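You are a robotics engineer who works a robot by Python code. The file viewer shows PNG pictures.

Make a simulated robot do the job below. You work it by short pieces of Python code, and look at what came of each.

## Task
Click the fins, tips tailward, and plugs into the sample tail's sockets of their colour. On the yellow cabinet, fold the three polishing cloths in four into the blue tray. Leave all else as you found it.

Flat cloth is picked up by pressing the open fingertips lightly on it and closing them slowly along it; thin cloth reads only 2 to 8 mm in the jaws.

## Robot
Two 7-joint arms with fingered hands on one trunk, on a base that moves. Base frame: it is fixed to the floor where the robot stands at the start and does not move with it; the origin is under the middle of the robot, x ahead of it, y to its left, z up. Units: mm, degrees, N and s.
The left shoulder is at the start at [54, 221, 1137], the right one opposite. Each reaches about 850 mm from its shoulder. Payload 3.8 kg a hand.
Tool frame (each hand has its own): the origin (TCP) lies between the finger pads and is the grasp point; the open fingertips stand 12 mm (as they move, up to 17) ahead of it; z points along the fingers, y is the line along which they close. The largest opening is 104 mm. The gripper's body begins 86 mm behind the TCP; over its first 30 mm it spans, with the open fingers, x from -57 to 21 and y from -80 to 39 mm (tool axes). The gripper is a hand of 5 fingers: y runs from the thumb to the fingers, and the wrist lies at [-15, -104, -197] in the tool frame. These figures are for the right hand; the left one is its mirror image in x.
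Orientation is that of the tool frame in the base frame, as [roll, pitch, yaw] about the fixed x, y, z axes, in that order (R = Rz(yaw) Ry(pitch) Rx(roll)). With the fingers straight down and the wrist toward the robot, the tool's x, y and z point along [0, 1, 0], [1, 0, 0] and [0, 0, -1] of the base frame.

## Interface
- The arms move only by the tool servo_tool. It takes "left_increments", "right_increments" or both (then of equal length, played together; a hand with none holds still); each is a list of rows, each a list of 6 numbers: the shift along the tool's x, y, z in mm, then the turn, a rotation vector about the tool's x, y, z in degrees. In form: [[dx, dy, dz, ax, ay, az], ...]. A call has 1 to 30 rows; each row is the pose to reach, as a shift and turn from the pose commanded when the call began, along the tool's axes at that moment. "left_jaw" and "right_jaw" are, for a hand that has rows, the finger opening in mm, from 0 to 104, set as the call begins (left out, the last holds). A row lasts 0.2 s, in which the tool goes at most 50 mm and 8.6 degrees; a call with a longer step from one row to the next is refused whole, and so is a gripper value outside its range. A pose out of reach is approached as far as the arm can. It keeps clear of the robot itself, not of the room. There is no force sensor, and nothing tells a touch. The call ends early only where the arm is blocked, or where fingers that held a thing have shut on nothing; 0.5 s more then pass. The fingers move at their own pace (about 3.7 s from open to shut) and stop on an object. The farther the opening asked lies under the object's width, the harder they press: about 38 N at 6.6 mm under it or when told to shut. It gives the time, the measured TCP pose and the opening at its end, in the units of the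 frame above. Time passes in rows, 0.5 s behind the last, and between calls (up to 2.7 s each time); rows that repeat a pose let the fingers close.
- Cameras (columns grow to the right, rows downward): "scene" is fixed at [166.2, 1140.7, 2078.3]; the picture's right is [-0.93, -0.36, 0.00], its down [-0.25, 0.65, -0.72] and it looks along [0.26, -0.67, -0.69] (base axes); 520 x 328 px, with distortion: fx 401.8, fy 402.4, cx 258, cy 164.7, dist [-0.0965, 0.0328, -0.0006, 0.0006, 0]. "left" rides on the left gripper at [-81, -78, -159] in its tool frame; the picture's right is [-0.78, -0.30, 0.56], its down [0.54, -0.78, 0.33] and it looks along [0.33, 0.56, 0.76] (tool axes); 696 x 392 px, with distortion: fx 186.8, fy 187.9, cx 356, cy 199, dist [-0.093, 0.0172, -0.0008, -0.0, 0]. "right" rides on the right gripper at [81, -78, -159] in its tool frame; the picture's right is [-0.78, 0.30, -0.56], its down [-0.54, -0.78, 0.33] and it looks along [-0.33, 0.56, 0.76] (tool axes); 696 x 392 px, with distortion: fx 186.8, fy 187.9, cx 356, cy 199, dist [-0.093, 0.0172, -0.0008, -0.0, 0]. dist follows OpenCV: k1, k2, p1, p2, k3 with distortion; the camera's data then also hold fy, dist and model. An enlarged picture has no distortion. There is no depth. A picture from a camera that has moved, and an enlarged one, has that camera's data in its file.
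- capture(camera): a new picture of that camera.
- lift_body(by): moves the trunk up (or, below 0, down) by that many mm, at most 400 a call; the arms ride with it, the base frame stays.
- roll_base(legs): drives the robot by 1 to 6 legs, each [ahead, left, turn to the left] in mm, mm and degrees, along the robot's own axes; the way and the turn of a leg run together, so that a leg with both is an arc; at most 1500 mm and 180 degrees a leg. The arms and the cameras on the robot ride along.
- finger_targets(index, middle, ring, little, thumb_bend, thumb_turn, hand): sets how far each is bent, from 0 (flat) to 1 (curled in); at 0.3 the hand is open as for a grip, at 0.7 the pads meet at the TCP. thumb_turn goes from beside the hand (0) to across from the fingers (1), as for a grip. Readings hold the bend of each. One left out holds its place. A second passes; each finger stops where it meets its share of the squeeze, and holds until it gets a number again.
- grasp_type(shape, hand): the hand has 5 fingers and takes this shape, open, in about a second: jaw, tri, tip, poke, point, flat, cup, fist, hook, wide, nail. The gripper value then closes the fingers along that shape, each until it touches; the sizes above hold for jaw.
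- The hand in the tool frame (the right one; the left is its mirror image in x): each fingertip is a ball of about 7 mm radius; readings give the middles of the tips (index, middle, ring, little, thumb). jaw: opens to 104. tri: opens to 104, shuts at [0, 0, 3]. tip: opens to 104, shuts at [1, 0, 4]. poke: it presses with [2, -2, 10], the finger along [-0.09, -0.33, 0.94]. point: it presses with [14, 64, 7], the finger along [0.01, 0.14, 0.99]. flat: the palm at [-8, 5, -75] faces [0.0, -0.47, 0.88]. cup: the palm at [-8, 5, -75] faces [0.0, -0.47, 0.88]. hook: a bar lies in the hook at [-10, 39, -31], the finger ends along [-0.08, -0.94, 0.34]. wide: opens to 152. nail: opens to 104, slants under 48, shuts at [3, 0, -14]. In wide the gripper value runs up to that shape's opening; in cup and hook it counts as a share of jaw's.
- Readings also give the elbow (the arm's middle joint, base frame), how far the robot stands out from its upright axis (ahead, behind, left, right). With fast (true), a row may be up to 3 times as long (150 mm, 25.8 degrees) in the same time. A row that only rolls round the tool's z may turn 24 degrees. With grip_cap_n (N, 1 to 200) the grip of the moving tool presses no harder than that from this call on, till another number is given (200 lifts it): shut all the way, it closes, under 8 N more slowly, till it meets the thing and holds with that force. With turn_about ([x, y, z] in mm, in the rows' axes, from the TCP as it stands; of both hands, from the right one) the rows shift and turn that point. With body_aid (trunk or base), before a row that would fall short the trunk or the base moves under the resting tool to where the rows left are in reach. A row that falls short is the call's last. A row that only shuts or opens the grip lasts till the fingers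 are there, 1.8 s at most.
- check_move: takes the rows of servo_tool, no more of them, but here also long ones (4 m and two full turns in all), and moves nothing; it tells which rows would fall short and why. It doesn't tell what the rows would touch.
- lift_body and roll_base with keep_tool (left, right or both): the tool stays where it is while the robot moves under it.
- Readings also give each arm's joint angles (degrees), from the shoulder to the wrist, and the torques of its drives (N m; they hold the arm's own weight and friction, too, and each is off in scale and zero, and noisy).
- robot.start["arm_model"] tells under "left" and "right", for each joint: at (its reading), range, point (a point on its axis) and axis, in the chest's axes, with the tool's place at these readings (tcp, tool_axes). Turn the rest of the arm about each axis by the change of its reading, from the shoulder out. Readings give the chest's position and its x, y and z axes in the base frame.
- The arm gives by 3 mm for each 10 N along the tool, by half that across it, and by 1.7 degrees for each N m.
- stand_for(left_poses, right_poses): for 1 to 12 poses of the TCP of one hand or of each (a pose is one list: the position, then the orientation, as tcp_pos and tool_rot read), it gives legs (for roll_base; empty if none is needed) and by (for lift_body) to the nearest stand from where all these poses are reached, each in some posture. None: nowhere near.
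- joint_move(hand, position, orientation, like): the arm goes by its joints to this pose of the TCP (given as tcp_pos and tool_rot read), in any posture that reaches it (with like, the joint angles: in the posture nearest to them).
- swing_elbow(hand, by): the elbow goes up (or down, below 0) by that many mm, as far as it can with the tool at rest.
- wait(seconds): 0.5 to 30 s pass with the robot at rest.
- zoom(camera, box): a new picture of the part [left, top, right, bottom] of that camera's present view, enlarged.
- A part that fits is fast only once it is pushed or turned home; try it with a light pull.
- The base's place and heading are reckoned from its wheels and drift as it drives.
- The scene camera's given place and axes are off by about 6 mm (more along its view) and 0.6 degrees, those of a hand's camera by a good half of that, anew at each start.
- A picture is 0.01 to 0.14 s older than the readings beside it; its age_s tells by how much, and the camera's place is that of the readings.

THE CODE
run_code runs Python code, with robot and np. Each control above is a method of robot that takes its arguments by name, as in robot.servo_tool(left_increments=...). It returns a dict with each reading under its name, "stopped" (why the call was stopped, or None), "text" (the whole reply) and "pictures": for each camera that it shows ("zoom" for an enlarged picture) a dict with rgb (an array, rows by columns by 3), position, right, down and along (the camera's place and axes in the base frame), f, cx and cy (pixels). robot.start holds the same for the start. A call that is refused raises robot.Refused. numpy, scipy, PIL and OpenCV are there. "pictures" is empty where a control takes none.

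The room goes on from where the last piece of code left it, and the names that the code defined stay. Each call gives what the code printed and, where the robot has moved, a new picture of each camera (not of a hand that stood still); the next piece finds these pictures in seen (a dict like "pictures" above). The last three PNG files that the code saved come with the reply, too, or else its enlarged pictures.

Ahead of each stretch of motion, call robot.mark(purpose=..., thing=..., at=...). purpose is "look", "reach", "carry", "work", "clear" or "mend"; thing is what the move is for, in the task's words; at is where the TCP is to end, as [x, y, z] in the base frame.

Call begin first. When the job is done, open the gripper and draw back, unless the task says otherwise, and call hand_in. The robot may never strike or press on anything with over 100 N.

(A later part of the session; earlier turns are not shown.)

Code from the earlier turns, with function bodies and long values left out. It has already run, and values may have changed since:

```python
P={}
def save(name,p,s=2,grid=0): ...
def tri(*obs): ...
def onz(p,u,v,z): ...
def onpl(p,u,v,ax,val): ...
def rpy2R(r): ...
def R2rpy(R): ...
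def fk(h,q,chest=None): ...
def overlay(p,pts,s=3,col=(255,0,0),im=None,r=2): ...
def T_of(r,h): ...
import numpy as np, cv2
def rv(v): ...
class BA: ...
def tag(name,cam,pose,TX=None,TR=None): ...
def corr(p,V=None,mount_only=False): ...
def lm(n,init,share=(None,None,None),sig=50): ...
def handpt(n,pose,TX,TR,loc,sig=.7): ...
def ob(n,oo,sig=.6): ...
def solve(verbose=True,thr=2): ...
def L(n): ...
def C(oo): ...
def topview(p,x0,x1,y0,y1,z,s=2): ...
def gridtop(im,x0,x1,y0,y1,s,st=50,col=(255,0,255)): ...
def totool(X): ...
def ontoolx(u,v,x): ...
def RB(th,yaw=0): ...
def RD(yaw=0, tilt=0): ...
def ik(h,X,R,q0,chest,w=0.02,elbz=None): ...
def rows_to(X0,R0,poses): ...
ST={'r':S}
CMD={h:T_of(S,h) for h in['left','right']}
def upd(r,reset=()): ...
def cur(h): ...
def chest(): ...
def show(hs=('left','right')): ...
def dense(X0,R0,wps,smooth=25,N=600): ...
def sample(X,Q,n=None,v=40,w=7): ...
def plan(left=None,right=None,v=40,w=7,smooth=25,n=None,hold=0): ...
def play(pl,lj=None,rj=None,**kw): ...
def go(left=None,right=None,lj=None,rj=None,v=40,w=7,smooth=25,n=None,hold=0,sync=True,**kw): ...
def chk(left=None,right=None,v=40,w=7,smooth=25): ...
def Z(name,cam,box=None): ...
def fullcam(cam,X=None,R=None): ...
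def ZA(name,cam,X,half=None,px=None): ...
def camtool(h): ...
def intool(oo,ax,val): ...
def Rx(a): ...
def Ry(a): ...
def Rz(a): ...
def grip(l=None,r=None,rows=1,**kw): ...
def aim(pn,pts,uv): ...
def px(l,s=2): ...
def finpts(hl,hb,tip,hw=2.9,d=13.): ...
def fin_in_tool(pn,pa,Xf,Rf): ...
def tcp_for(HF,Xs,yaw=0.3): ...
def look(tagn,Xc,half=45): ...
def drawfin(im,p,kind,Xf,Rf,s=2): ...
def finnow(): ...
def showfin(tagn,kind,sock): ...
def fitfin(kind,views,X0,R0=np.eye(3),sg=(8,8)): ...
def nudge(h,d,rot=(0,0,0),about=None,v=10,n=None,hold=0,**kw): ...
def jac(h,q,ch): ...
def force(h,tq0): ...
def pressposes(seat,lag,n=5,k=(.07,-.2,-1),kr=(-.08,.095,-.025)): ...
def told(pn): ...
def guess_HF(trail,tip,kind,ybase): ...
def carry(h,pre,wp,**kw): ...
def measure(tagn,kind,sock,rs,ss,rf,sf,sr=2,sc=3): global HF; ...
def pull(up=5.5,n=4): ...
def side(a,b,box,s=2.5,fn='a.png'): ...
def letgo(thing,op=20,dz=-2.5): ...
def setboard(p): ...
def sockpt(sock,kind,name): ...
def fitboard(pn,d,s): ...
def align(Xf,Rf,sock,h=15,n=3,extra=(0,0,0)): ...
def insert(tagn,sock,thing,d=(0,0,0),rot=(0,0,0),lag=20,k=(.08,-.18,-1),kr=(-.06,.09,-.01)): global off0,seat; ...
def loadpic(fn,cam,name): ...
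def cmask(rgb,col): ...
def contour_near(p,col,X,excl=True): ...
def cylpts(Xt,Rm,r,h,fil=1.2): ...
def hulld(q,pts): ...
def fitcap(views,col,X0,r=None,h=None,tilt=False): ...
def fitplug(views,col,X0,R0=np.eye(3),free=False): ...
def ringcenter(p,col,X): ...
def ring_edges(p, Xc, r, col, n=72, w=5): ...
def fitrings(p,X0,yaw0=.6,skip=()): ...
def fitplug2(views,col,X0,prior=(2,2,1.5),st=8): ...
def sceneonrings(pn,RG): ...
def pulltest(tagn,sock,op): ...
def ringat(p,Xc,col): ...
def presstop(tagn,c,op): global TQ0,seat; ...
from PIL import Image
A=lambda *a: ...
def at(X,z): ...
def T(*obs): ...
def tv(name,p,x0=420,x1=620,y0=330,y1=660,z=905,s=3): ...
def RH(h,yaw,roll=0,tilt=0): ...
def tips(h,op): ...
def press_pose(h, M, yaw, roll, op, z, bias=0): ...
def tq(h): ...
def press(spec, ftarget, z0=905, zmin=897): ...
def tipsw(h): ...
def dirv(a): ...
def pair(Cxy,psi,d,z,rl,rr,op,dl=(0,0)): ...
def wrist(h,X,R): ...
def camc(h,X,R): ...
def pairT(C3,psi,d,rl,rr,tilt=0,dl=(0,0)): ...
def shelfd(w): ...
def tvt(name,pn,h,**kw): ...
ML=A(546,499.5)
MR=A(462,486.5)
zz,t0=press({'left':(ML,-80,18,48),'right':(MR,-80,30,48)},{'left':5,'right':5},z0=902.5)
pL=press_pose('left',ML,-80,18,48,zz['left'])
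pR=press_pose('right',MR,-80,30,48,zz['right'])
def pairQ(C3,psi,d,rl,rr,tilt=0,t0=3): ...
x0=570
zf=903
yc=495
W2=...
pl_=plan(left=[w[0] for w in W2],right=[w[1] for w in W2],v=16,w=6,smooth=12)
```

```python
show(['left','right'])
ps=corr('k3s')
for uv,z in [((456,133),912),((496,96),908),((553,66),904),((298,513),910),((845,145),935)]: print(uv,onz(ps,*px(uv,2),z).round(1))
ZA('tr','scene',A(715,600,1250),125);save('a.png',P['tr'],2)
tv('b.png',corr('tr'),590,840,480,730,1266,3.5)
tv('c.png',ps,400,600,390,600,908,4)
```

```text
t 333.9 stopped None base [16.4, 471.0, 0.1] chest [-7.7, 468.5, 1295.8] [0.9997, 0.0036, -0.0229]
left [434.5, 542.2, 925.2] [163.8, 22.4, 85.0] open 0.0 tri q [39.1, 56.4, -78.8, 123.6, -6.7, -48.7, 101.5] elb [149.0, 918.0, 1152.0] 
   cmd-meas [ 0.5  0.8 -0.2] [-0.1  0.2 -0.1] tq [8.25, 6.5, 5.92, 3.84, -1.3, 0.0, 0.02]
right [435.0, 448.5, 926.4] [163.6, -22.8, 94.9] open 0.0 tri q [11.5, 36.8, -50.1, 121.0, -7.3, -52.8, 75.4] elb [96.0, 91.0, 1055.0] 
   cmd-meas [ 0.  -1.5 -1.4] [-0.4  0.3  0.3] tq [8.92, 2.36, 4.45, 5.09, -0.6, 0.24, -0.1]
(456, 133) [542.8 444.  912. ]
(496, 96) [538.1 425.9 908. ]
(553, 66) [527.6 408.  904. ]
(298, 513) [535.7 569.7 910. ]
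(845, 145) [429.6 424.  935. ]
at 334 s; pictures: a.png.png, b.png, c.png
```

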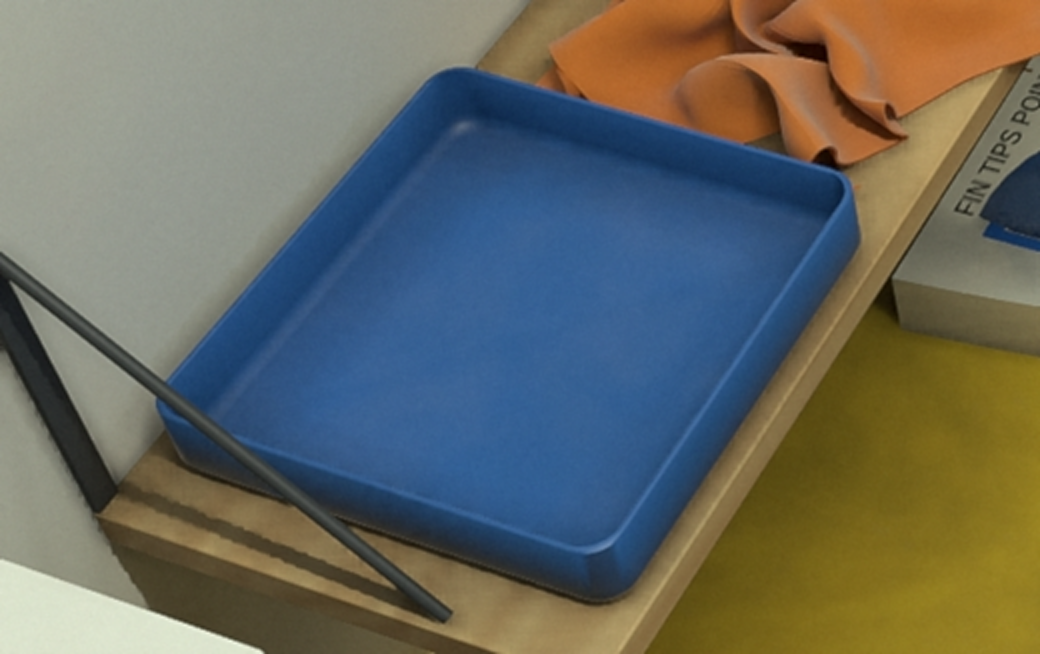

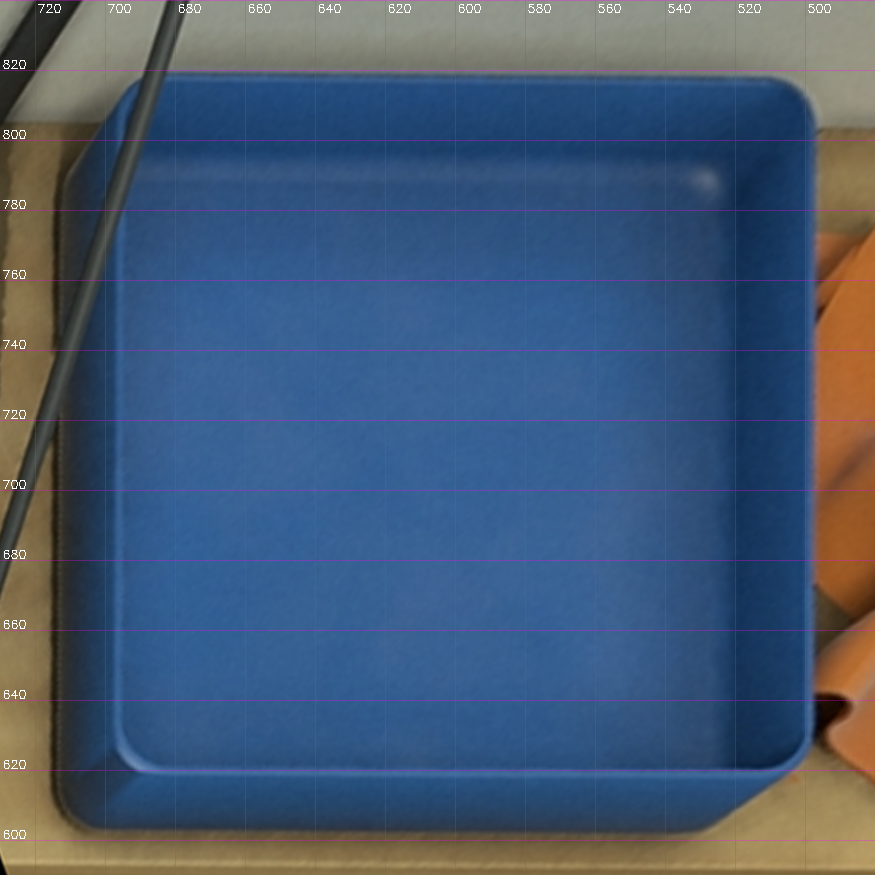

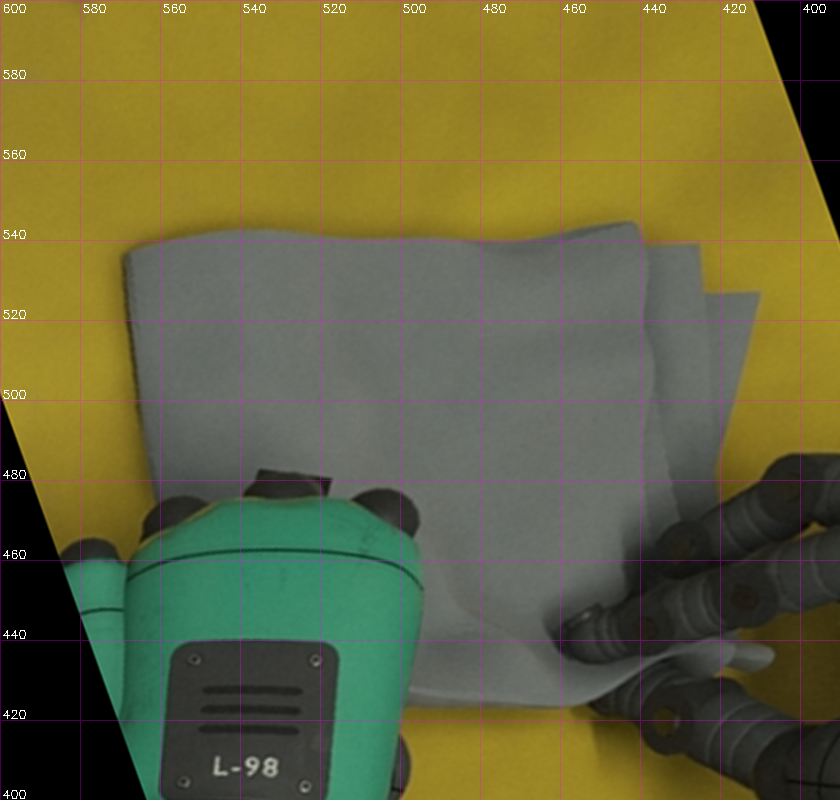

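```python
robot.mark(purpose='carry',thing='grey polishing cloth to the blue tray',at=[668,595,1258])
W2=[pairQ((450,497,945),0,48,21,24,12),pairQ((490,505,1000),0,48,18,27,10),pairQ((510,520,1070),0,48,15,30,8),pairQ((505,545,1180),0,48,14,30,8)]
pl_=plan(left=[w[0] for w in W2],right=[w[1] for w in W2],v=22,w=6,smooth=15)
print(len(pl_['left']))
play(pl_)
show(['left','right'])
Xc=A(510,545,1110)
ZA('k2l','left',Xc,90);ZA('k3r','right',Xc,90);ZA('k3s','scene',Xc,90)
save('a.png',P['k2l'],1.5);save('c.png',P['k3r'],1.5);save('b.png',P['k3s'],2)
```

```text
15
t 337.3 stopped None base [16.4, 471.0, 0.1] chest [-7.4, 468.6, 1295.3] [0.9997, 0.0035, -0.0233]
left [505.3, 592.0, 1180.3] [169.0, 14.2, 87.6] open 0.0 tri q [75.4, 58.7, -63.5, 124.7, 53.2, -71.8, 69.0] elb [202.1, 926.1, 1259.1] 
   cmd-meas [-0.3  1.  -0.3] [ 0.3 -0.2  0.5] tq [11.7, 3.28, 6.99, -0.97, -1.29, -0.01, -0.11]
right [504.7, 497.8, 1181.3] [167.5, -29.9, 94.5] open 0.0 tri q [48.3, 22.5, -41.0, 119.6, 28.3, -83.6, 67.9] elb [251.1, 155.1, 1122.0] 
   cmd-meas [ 0.3 -0.8 -1.3] [-0.2  0.2  0.2] tq [17.13, 0.5, 6.42, 3.25, -0.62, 0.51, -0.08]
at 339 s; pictures: scene, right, left, a.png.png, c.png.png, b.png.png
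```

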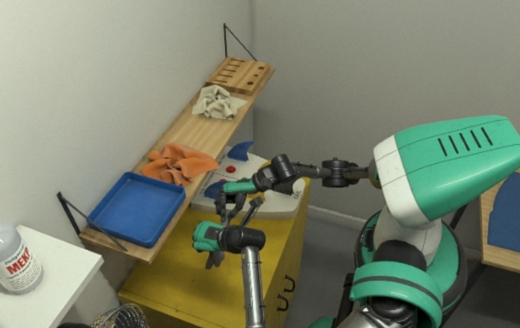

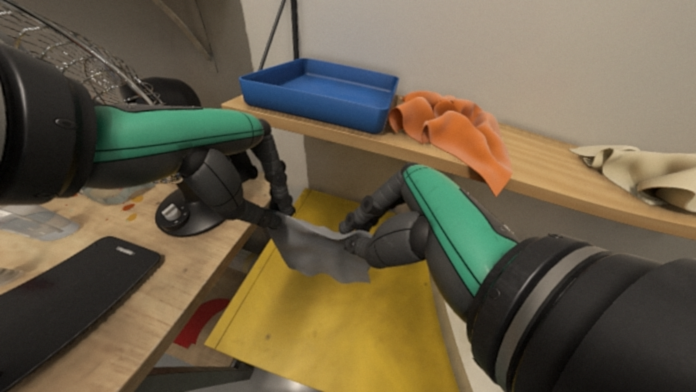

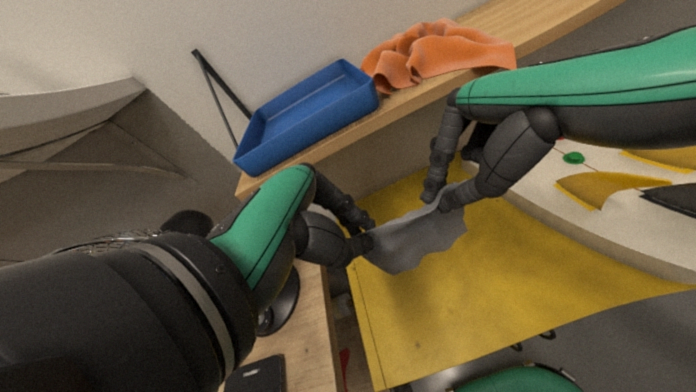

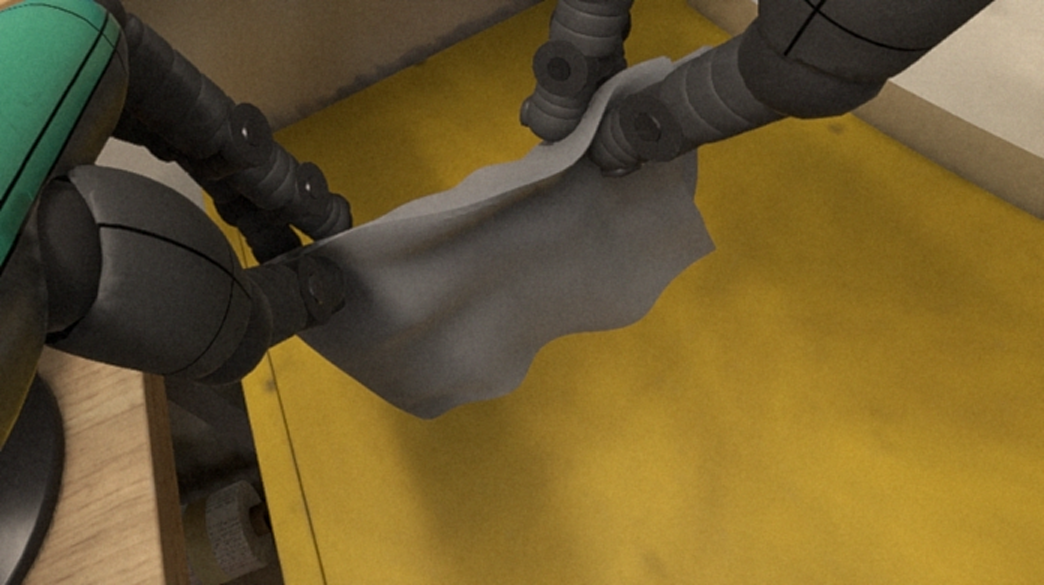

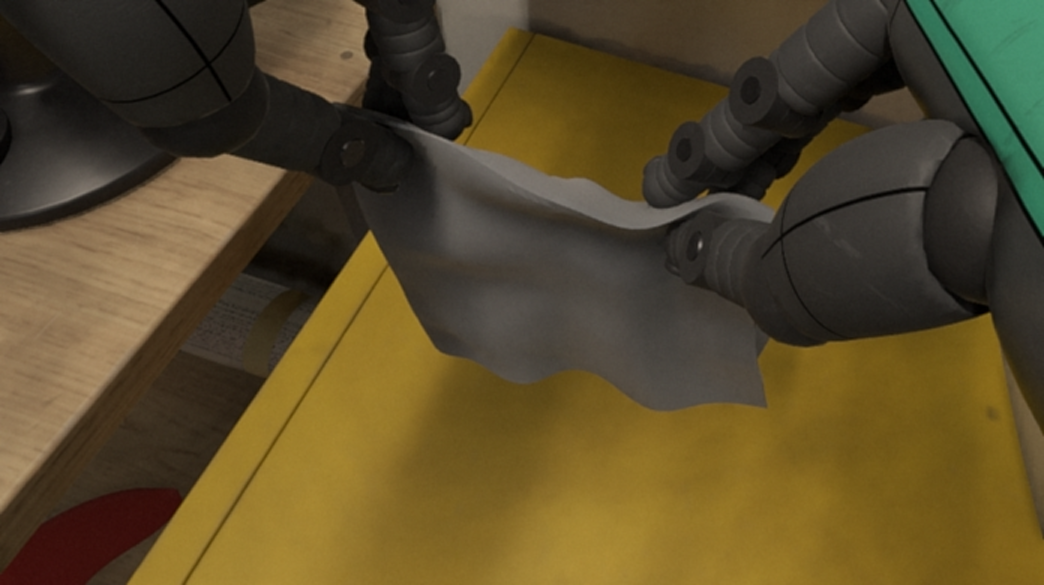

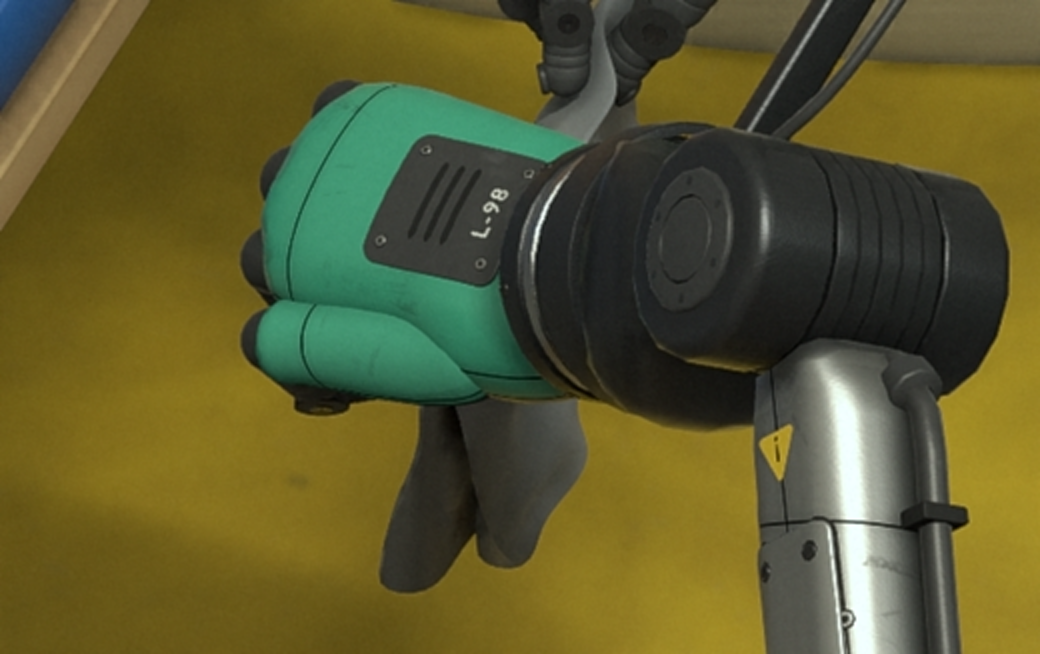

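```python
pl=told('k2l');pr=told('k3r');ps=corr('k3s')
print('nearA',T((pl,(427,418),1.5),(pr,(440,350),1.5)),T((pl,(427,418),1.5),(pr,(440,350),1.5),(ps,(505,567),2)))
print('nearC',T((pl,(716,250),1.5),(pr,(767,407),1.5)))
print('farA on x=525',onpl(ps,*px((400,592),2),0,525),onpl(ps,*px((400,592),2),0,535))
ZA('trl','left',A(715,620,1280),150);ZA('trr','right',A(715,620,1280),150)
save('a.png',P['trl'],1.5);save('b.png',P['trr'],1.5)
```

```text
nearA (array([ 507.9,  594.6, 1015.9]), [0.4, 0.4]) (array([ 497.9,  586.5, 1051.2]), [4.4, 3.3, 4.3])
nearC (array([ 523.3,  453. , 1025.5]), [0.2, 0.2])
farA on x=525 [ 525.   604.9 1056.6] [ 535.   590.  1028.2]
at 339 s; pictures: a.png.png, b.png.png
```

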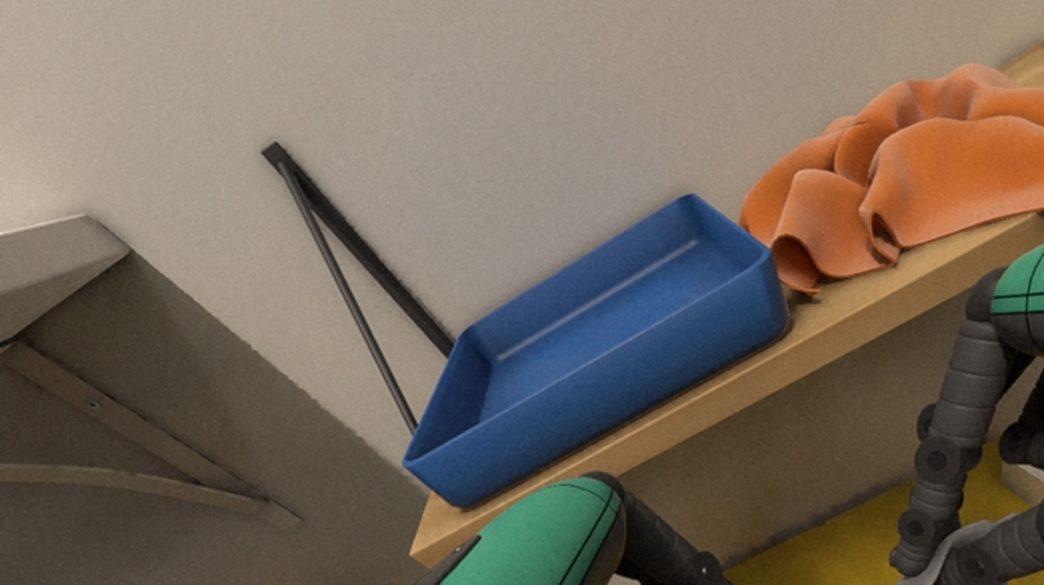

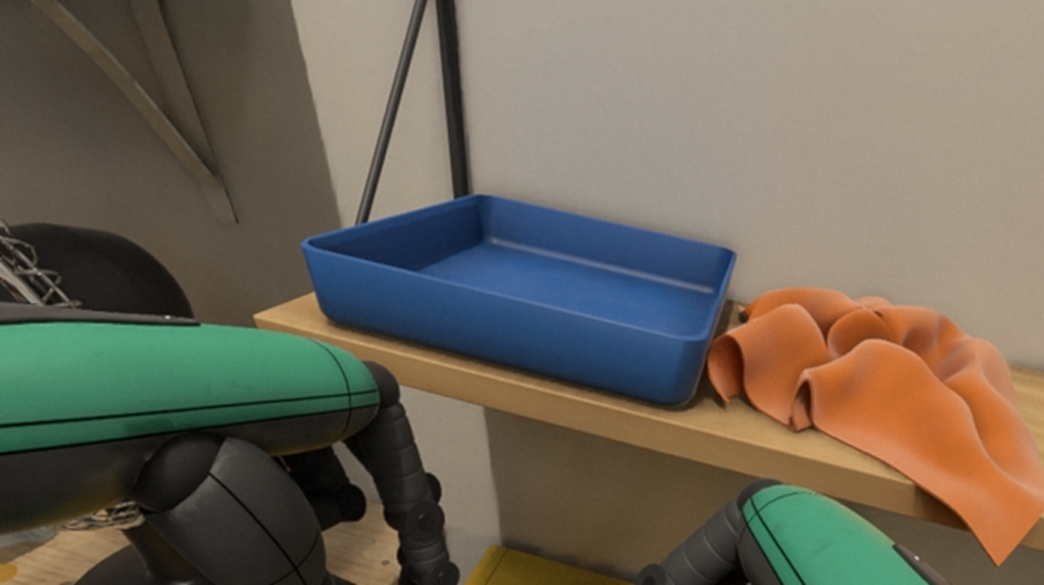

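```python
ps=corr('tr');pl=told('trl');pr=told('trr')
s0=onz(ps,*px((447,617),2),1233);print('strut foot',s0)
s1=onpl(pl,*px((281,163),1.5),0,818);print('strut top (x=818)',s1, onpl(pl,*px((281,163),1.5),1,s0[1]+4))
rim=[A(x,y,1266) for x,y in [(620,510),(620,600),(620,685),(632,696),(720,696),(806,696),(818,684),(818,600),(818,510),(806,498),(720,498),(632,498)]]
strut=[s0+(A(s1[0],s0[1],s1[2])-s0)*k/6 for k in range(7)]
for nm,p,s in [('a.png',pl,1.5),('b.png',pr,1.5),('c.png',ps,2)]:
    im=overlay(p,rim+strut,s,(255,0,0),None,2)
    (im if hasattr(im,'save') else Image.fromarray(im)).save(nm)
```

```text
strut foot [ 678.   720.3 1233. ]
strut top (x=818) [ 818.   728.3 1387.4] [ 808.4  724.3 1386.3]
at 339 s; pictures: a.png, b.png, c.png
```

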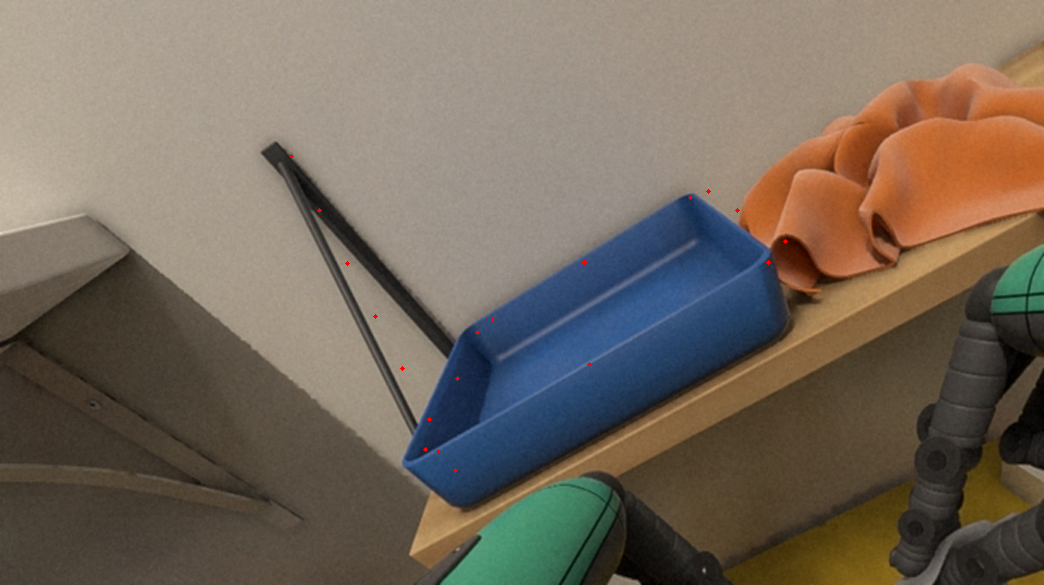

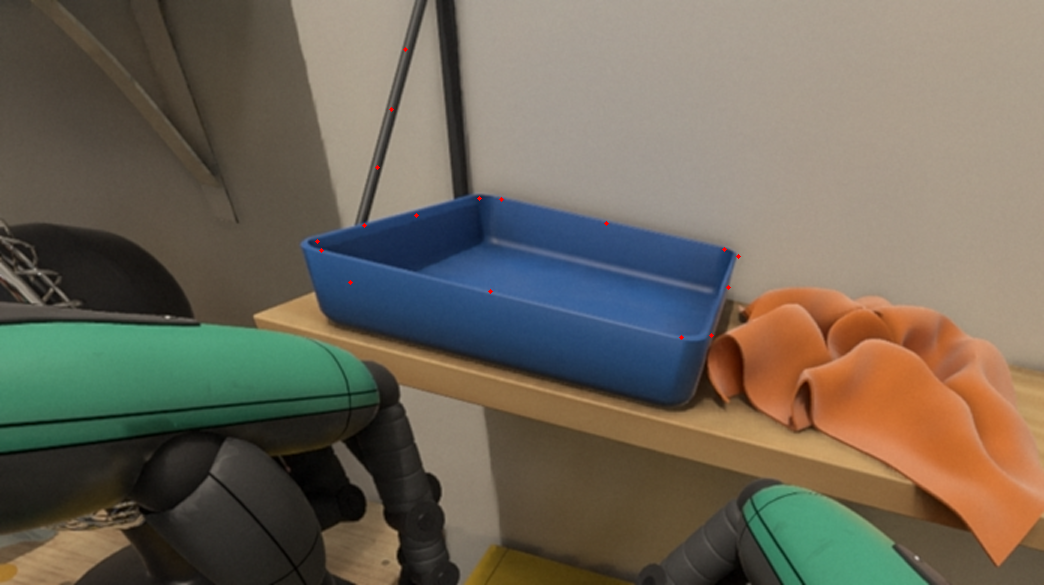

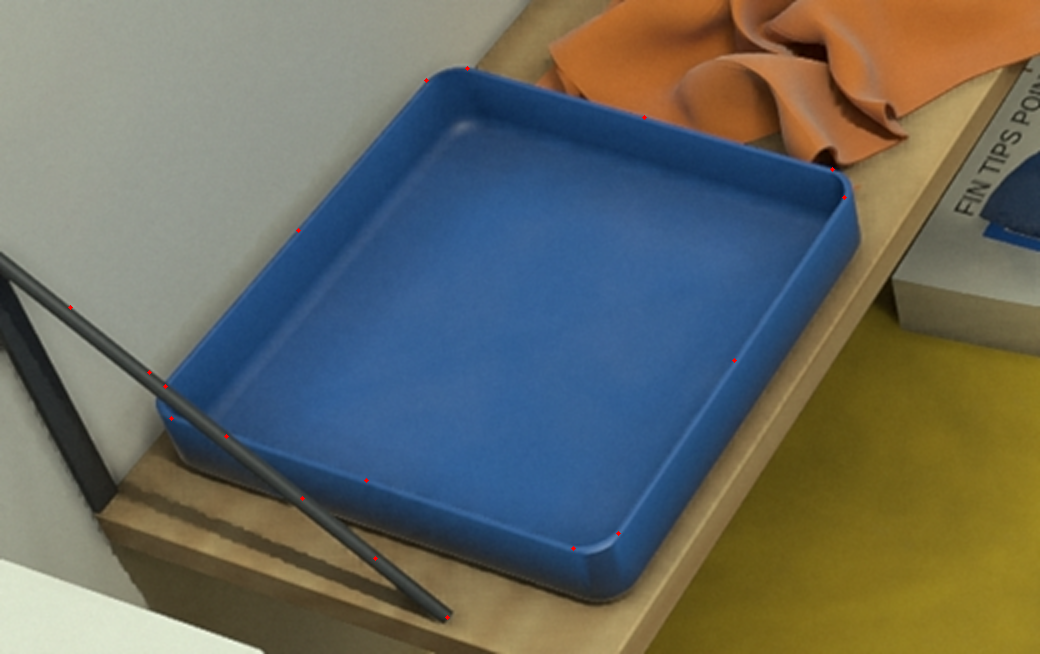

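```python
W2=[pairQ((515,565,1260),0,48,14,30,14),pairQ((530,573,1322),0,48,14,30,20)]
go(left=[w[0] for w in W2],right=[w[1] for w in W2],v=30)
upd(robot.lift_body(by=85),['left','right'])
upd(robot.roll_base(legs=[[24,28,0]]),['left','right'])
show(['left','right'])
def tray_path(zf,yc=601,d=48,x0=785,xe=668,ze=22):
    return [pairQ((640,yc,max(1412,zf+160)),0,d,14,30,24),pairQ((x0-25,yc,max(1405,zf+158)),0,d,14,30,28),pairQ((x0,yc,zf+148),0,d,14,30,28),pairQ((x0-1,yc,zf+125),0,d,14,30,28),pairQ((x0-48,yc,zf+82),0,d,14,30,25),pairQ((x0-96,yc,zf+42),0,d,14,30,18),pairQ((xe,yc,zf+ze),0,d,14,30,13)]
W2=tray_path(1237)
chk(left=[w[0] for w in W2],right=[w[1] for w in W2])
```

```text
t 344.9 stopped None base [37.8, 497.3, 0.4] chest [12.3, 499.9, 1379.8] [1.0, 0.0058, -0.0029]
left [555.4, 652.6, 1405.6] [156.5, 13.1, 85.5] open 0.0 tri q [67.6, 46.4, -34.3, 118.4, 49.0, -85.7, 52.2] elb [253.0, 919.2, 1321.0] 
   cmd-meas [0. 0. 0.] [0. 0. 0.] tq [12.06, 5.21, 6.72, -0.25, -1.64, 0.3, -0.18]
right [557.0, 557.7, 1405.1] [154.5, -28.0, 101.2] open 0.0 tri q [57.5, 2.6, -30.6, 110.0, 18.1, -91.1, 53.3] elb [310.9, 279.0, 1244.0] 
   cmd-meas [0. 0. 0.] [0. 0. 0.] tq [19.1, -0.25, 5.19, 3.22, -0.72, 0.54, -0.15]
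12 rows: every row is in reach
at 346 s; pictures: scene, right, left
```

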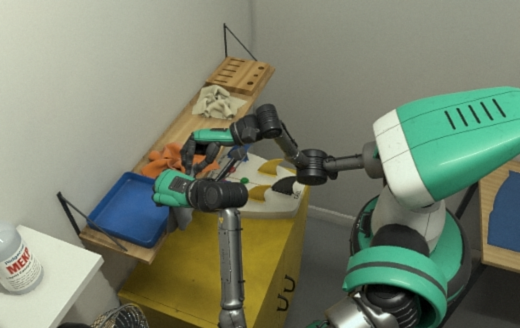

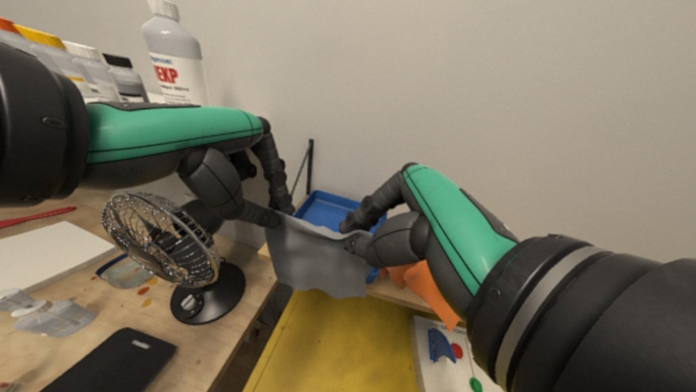

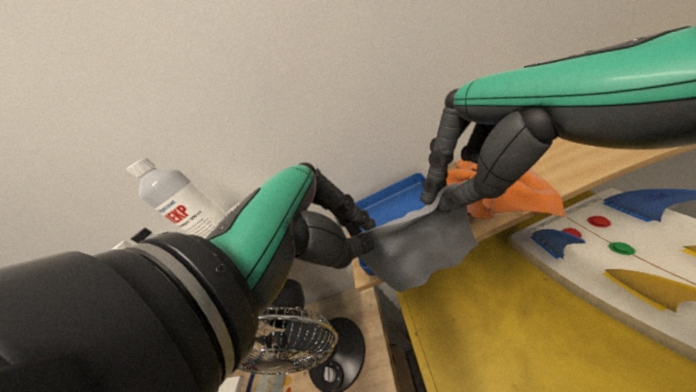

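```python
go(left=[w[0] for w in W2[:2]],right=[w[1] for w in W2[:2]],v=24,smooth=15)
show(['left','right'])
ZA('trl','left',A(740,600,1290),130);ZA('trr','right',A(740,600,1290),130);ZA('trs','scene',A(740,600,1300),130)
for nm,p,s in [('a.png',told('trl'),1.5),('b.png',told('trr'),1.5),('c.png',corr('trs'),2)]:
    im=overlay(p,rim+strut,s,(255,0,0),None,2)
    (im if hasattr(im,'save') else Image.fromarray(im)).save(nm)
```

```text
t 350.1 stopped None base [37.3, 496.8, 0.4] chest [9.0, 496.1, 1379.7] [1.0, 0.0056, -0.0007]
left [756.7, 644.4, 1407.0] [148.3, 12.1, 83.2] open 0.0 tri q [77.8, 25.7, -42.5, 70.9, 39.6, -58.0, 32.2] elb [317.1, 828.0, 1343.0] 
   cmd-meas [ 3.3  4.6 -2. ] [-0.2  0.   0.1] tq [17.12, 3.46, 5.92, 3.0, -1.13, 0.79, -0.01]
right [757.3, 549.1, 1406.5] [145.1, -26.4, 105.1] open 0.0 tri q [78.6, 5.3, -44.0, 60.0, 31.9, -48.9, 46.8] elb [341.1, 270.9, 1342.9] 
   cmd-meas [ 2.7  3.9 -1.5] [-0.3  0.3  0.2] tq [24.19, 0.99, 5.54, 4.34, -0.43, 0.89, -0.02]
at 352 s; pictures: scene, right, left, a.png, b.png, c.png
```

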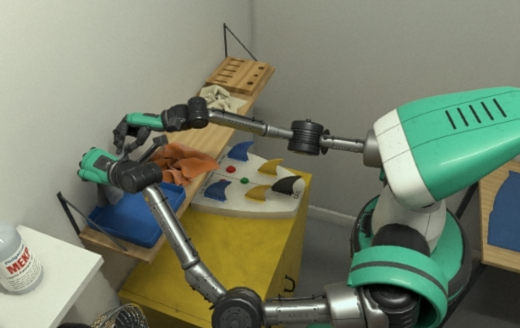

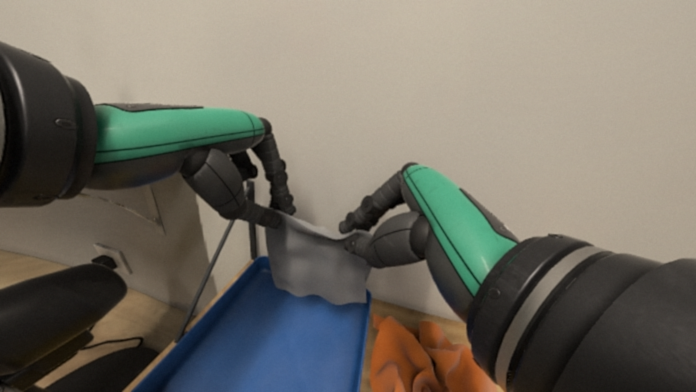

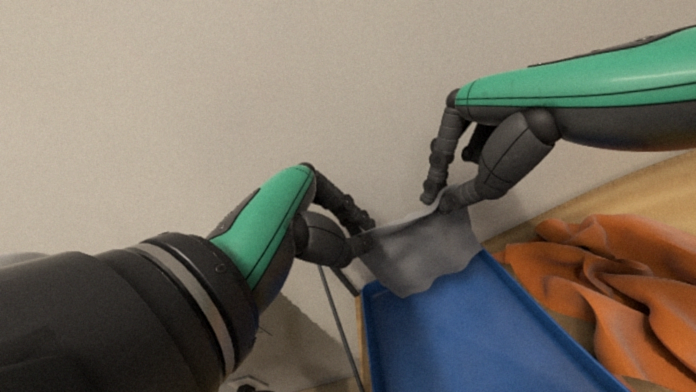

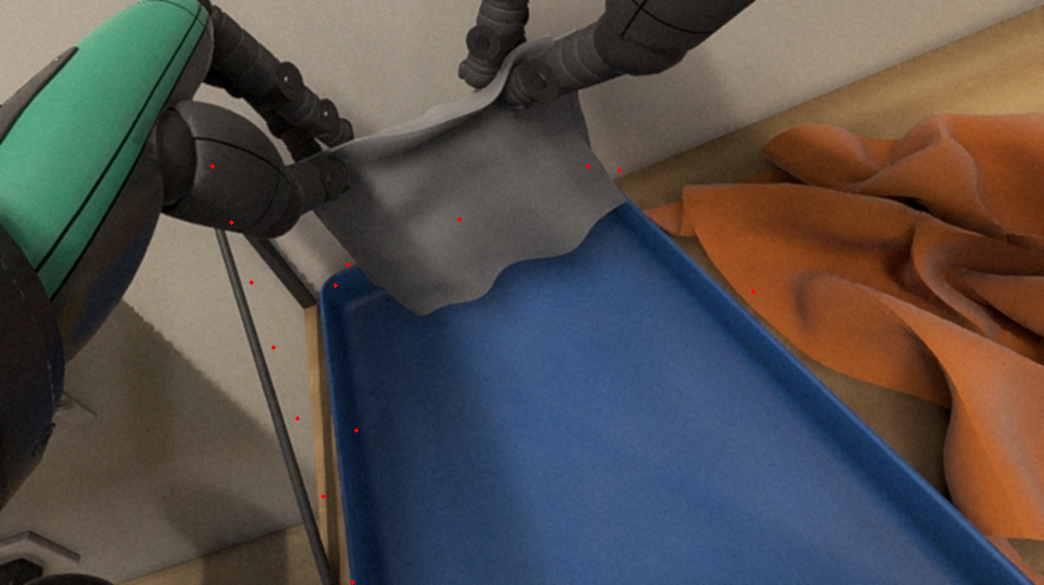

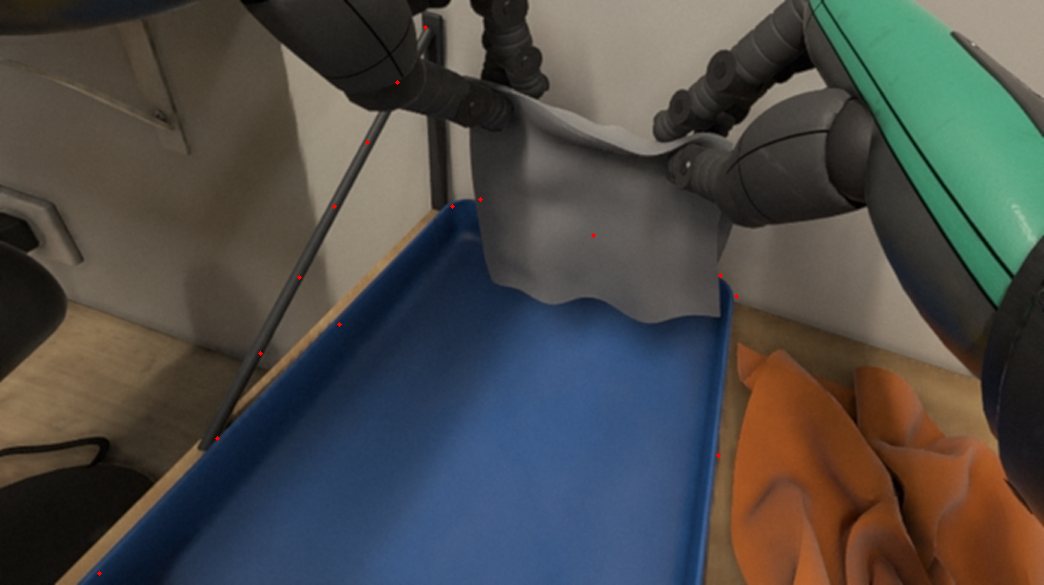

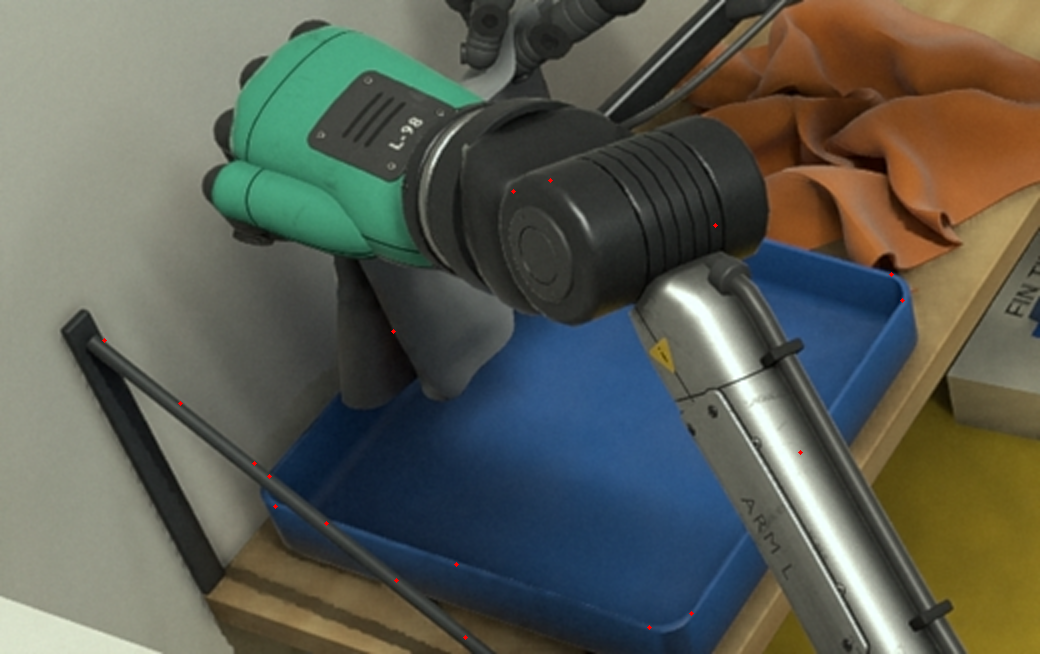

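```python
ps=corr('trs');pr=told('trr')
print('nearA',T((ps,(437,400),2),(pr,(495,284),1.5)))
for z in (1275,1283,1290): print(z,'farA',onz(ps,*px((355,407),2),z).round(1),'nearC',onz(pr,*px((718,316),1.5),z).round(1))
for h in ('left','right'): CMD[h]=cur(h)
```

```text
nearA (array([ 762.1,  635.7, 1278.1]), [4.9, 4.9])
1275 farA [ 800.2  647.  1275. ] nearC [ 781.9  508.7 1275. ]
1283 farA [ 794.  652. 1283.] nearC [ 776.   509.9 1283. ]
1290 farA [ 788.5  656.3 1290. ] nearC [ 770.8  510.8 1290. ]
at 352 s; pictures: none, as the robot has not moved
```

```python
def tray_lay(zf,yc=604,d=48,x0=769,xe=663,ze=23):
    return [pairQ((x0,yc,zf+148),0,d,14,30,27),pairQ((x0-1,yc,zf+124),0,d,14,30,26),pairQ((x0-44,yc,zf+82),0,d,14,30,21),pairQ((x0-87,yc,zf+42),0,d,14,30,13),pairQ((xe,yc,zf+ze),0,d,14,30,7)]
W2=tray_lay(1237)
go(left=[w[0] for w in W2],right=[w[1] for w in W2],v=15,smooth=12)
show(['left','right'])
ZA('trl','left',A(700,600,1245),110);ZA('trr','right',A(700,600,1245),110);ZA('trs','scene',A(715,600,1250),120)
save('a.png',P['trl'],1.5);save('b.png',P['trr'],1.5);save('c.png',P['trs'],2)
```

```text
t 355.2 stopped None base [37.3, 496.8, 0.4] chest [8.7, 496.3, 1380.2] [1.0, 0.0056, -0.0005]
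left [663.3, 651.4, 1259.9] [169.4, 13.9, 88.3] open 0.0 tri q [62.5, 36.0, -43.0, 90.1, 46.0, -72.2, 41.0] elb [276.0, 873.8, 1285.1] 
   cmd-meas [-0.3  0.6  0.1] [ 0.   0.4 -0.1] tq [15.16, 6.14, 6.83, 1.81, -1.29, 0.35, -0.09]
right [661.9, 555.8, 1260.7] [168.8, -29.5, 94.2] open 0.0 tri q [62.3, 11.7, -45.6, 81.4, 34.0, -67.0, 57.4] elb [317.1, 238.1, 1264.0] 
   cmd-meas [ 1.1  0.2 -0.7] [ 0.2  0.1 -0.1] tq [20.63, 1.23, 6.07, 3.87, -0.55, 0.36, -0.07]
at 355 s; pictures: scene, right, left, a.png.png, b.png.png, c.png.png
```

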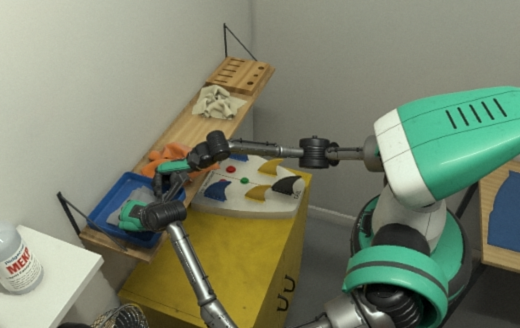

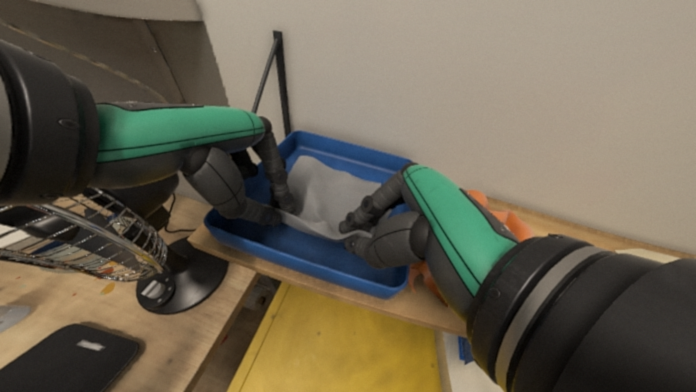

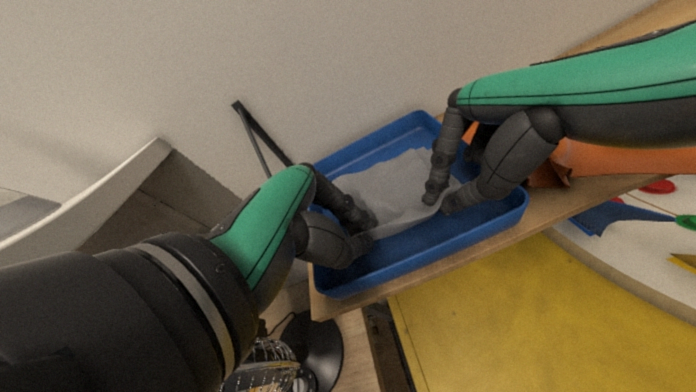

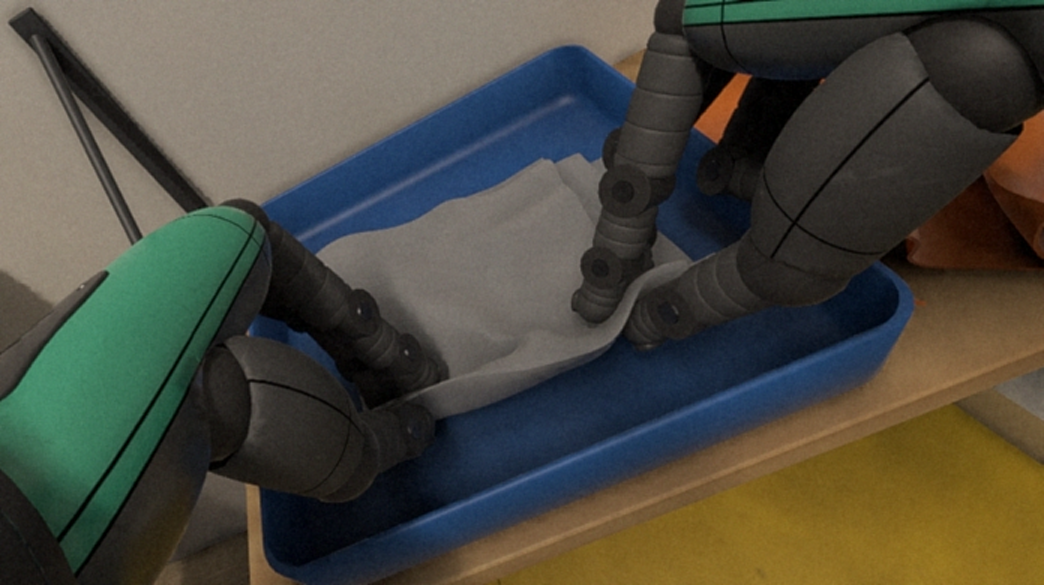

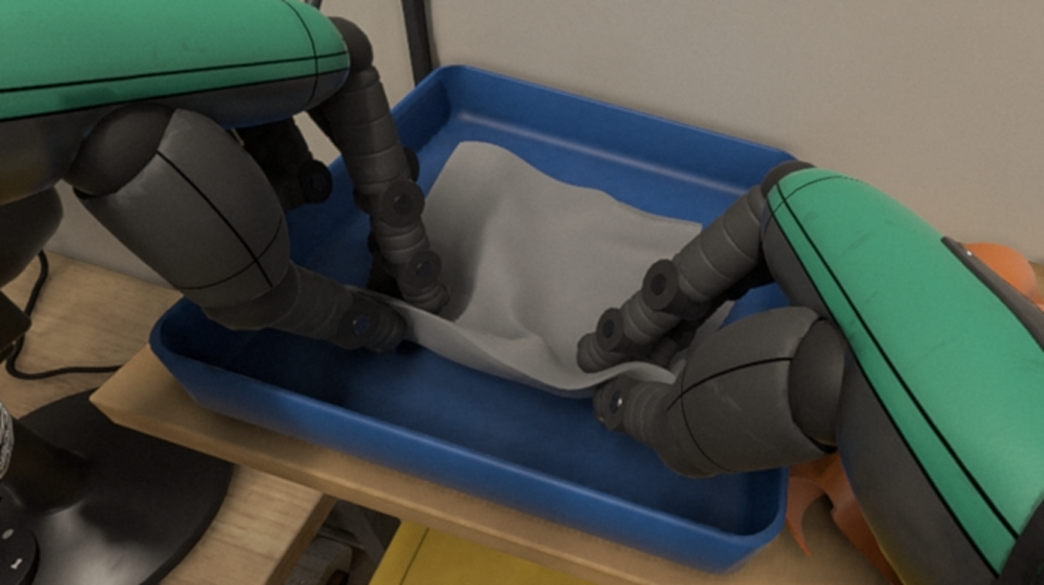

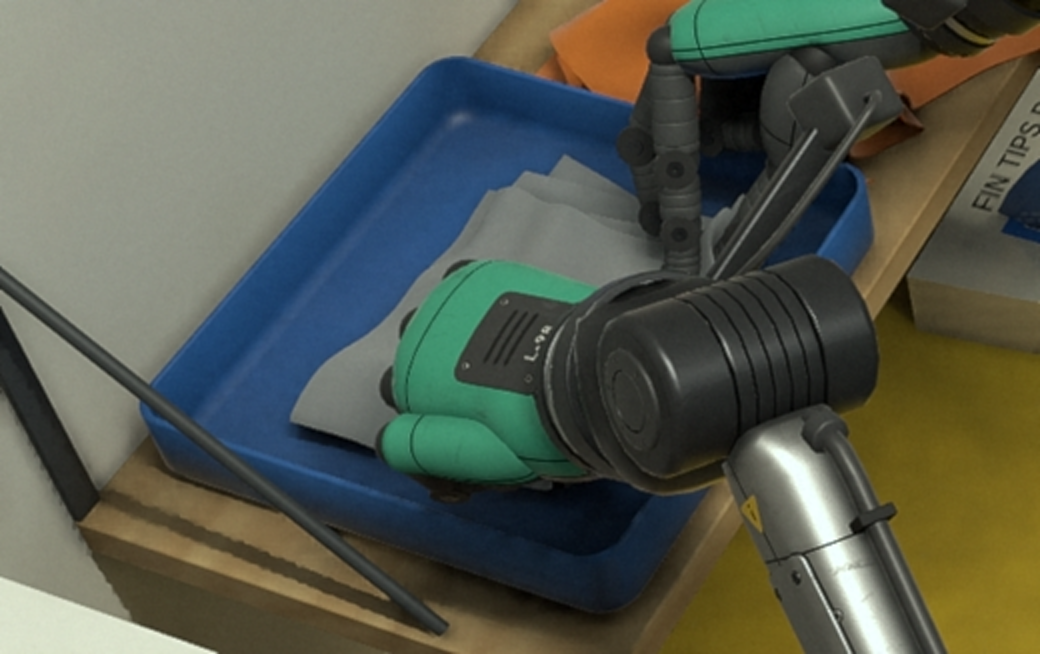

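```python
robot.mark(purpose='clear',thing='grey polishing cloth',at=[650,590,1340])
W=[pairQ((663,604,z),0,48,14,30,7) for z in (1261,1262,1264,1268)]
play({'left':[w[0] for w in W],'right':[w[1] for w in W]},lj=30,rj=30)
W=[pairQ((662,604,1290),0,48,14,30,5),pairQ((645,585,1335),0,52,14,28,3)]
go(left=[w[0] for w in W],right=[w[1] for w in W],v=18,smooth=12)
show(['left','right'])
ZA('trl','left',A(705,600,1245),110);ZA('trr','right',A(705,600,1245),110);ZA('trs','scene',A(715,600,1250),120)
save('a.png',P['trl'],1.5);save('c.png',P['trs'],2)
tv('b.png',told('trr'),610,830,490,710,1243,4)
```

```text
t 358.3 stopped None base [37.3, 496.8, 0.4] chest [8.9, 496.3, 1380.1] [1.0, 0.0056, -0.0006]
left [645.4, 636.8, 1335.1] [173.9, 13.9, 89.1] open 30.4 tri q [72.7, 31.6, -41.5, 86.8, 50.8, -85.1, 40.8] elb [301.2, 855.0, 1325.0] 
   cmd-meas [-0.4  0.2 -0.1] [-0.1  0.   0.2] tq [15.49, 1.3, 5.77, 2.26, -0.48, 0.79, 0.04]
right [645.9, 533.6, 1335.0] [173.9, -28.2, 91.6] open 30.3 tri q [71.2, 12.1, -42.3, 81.1, 41.7, -79.4, 56.1] elb [331.2, 235.2, 1308.1] 
   cmd-meas [-0.9 -0.6  0. ] [-0.2 -0.3 -0.1] tq [22.7, -0.76, 6.11, 3.6, -0.06, 0.76, -0.03]
at 358 s; pictures: scene, right, left, a.png.png, c.png.png, b.png
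```

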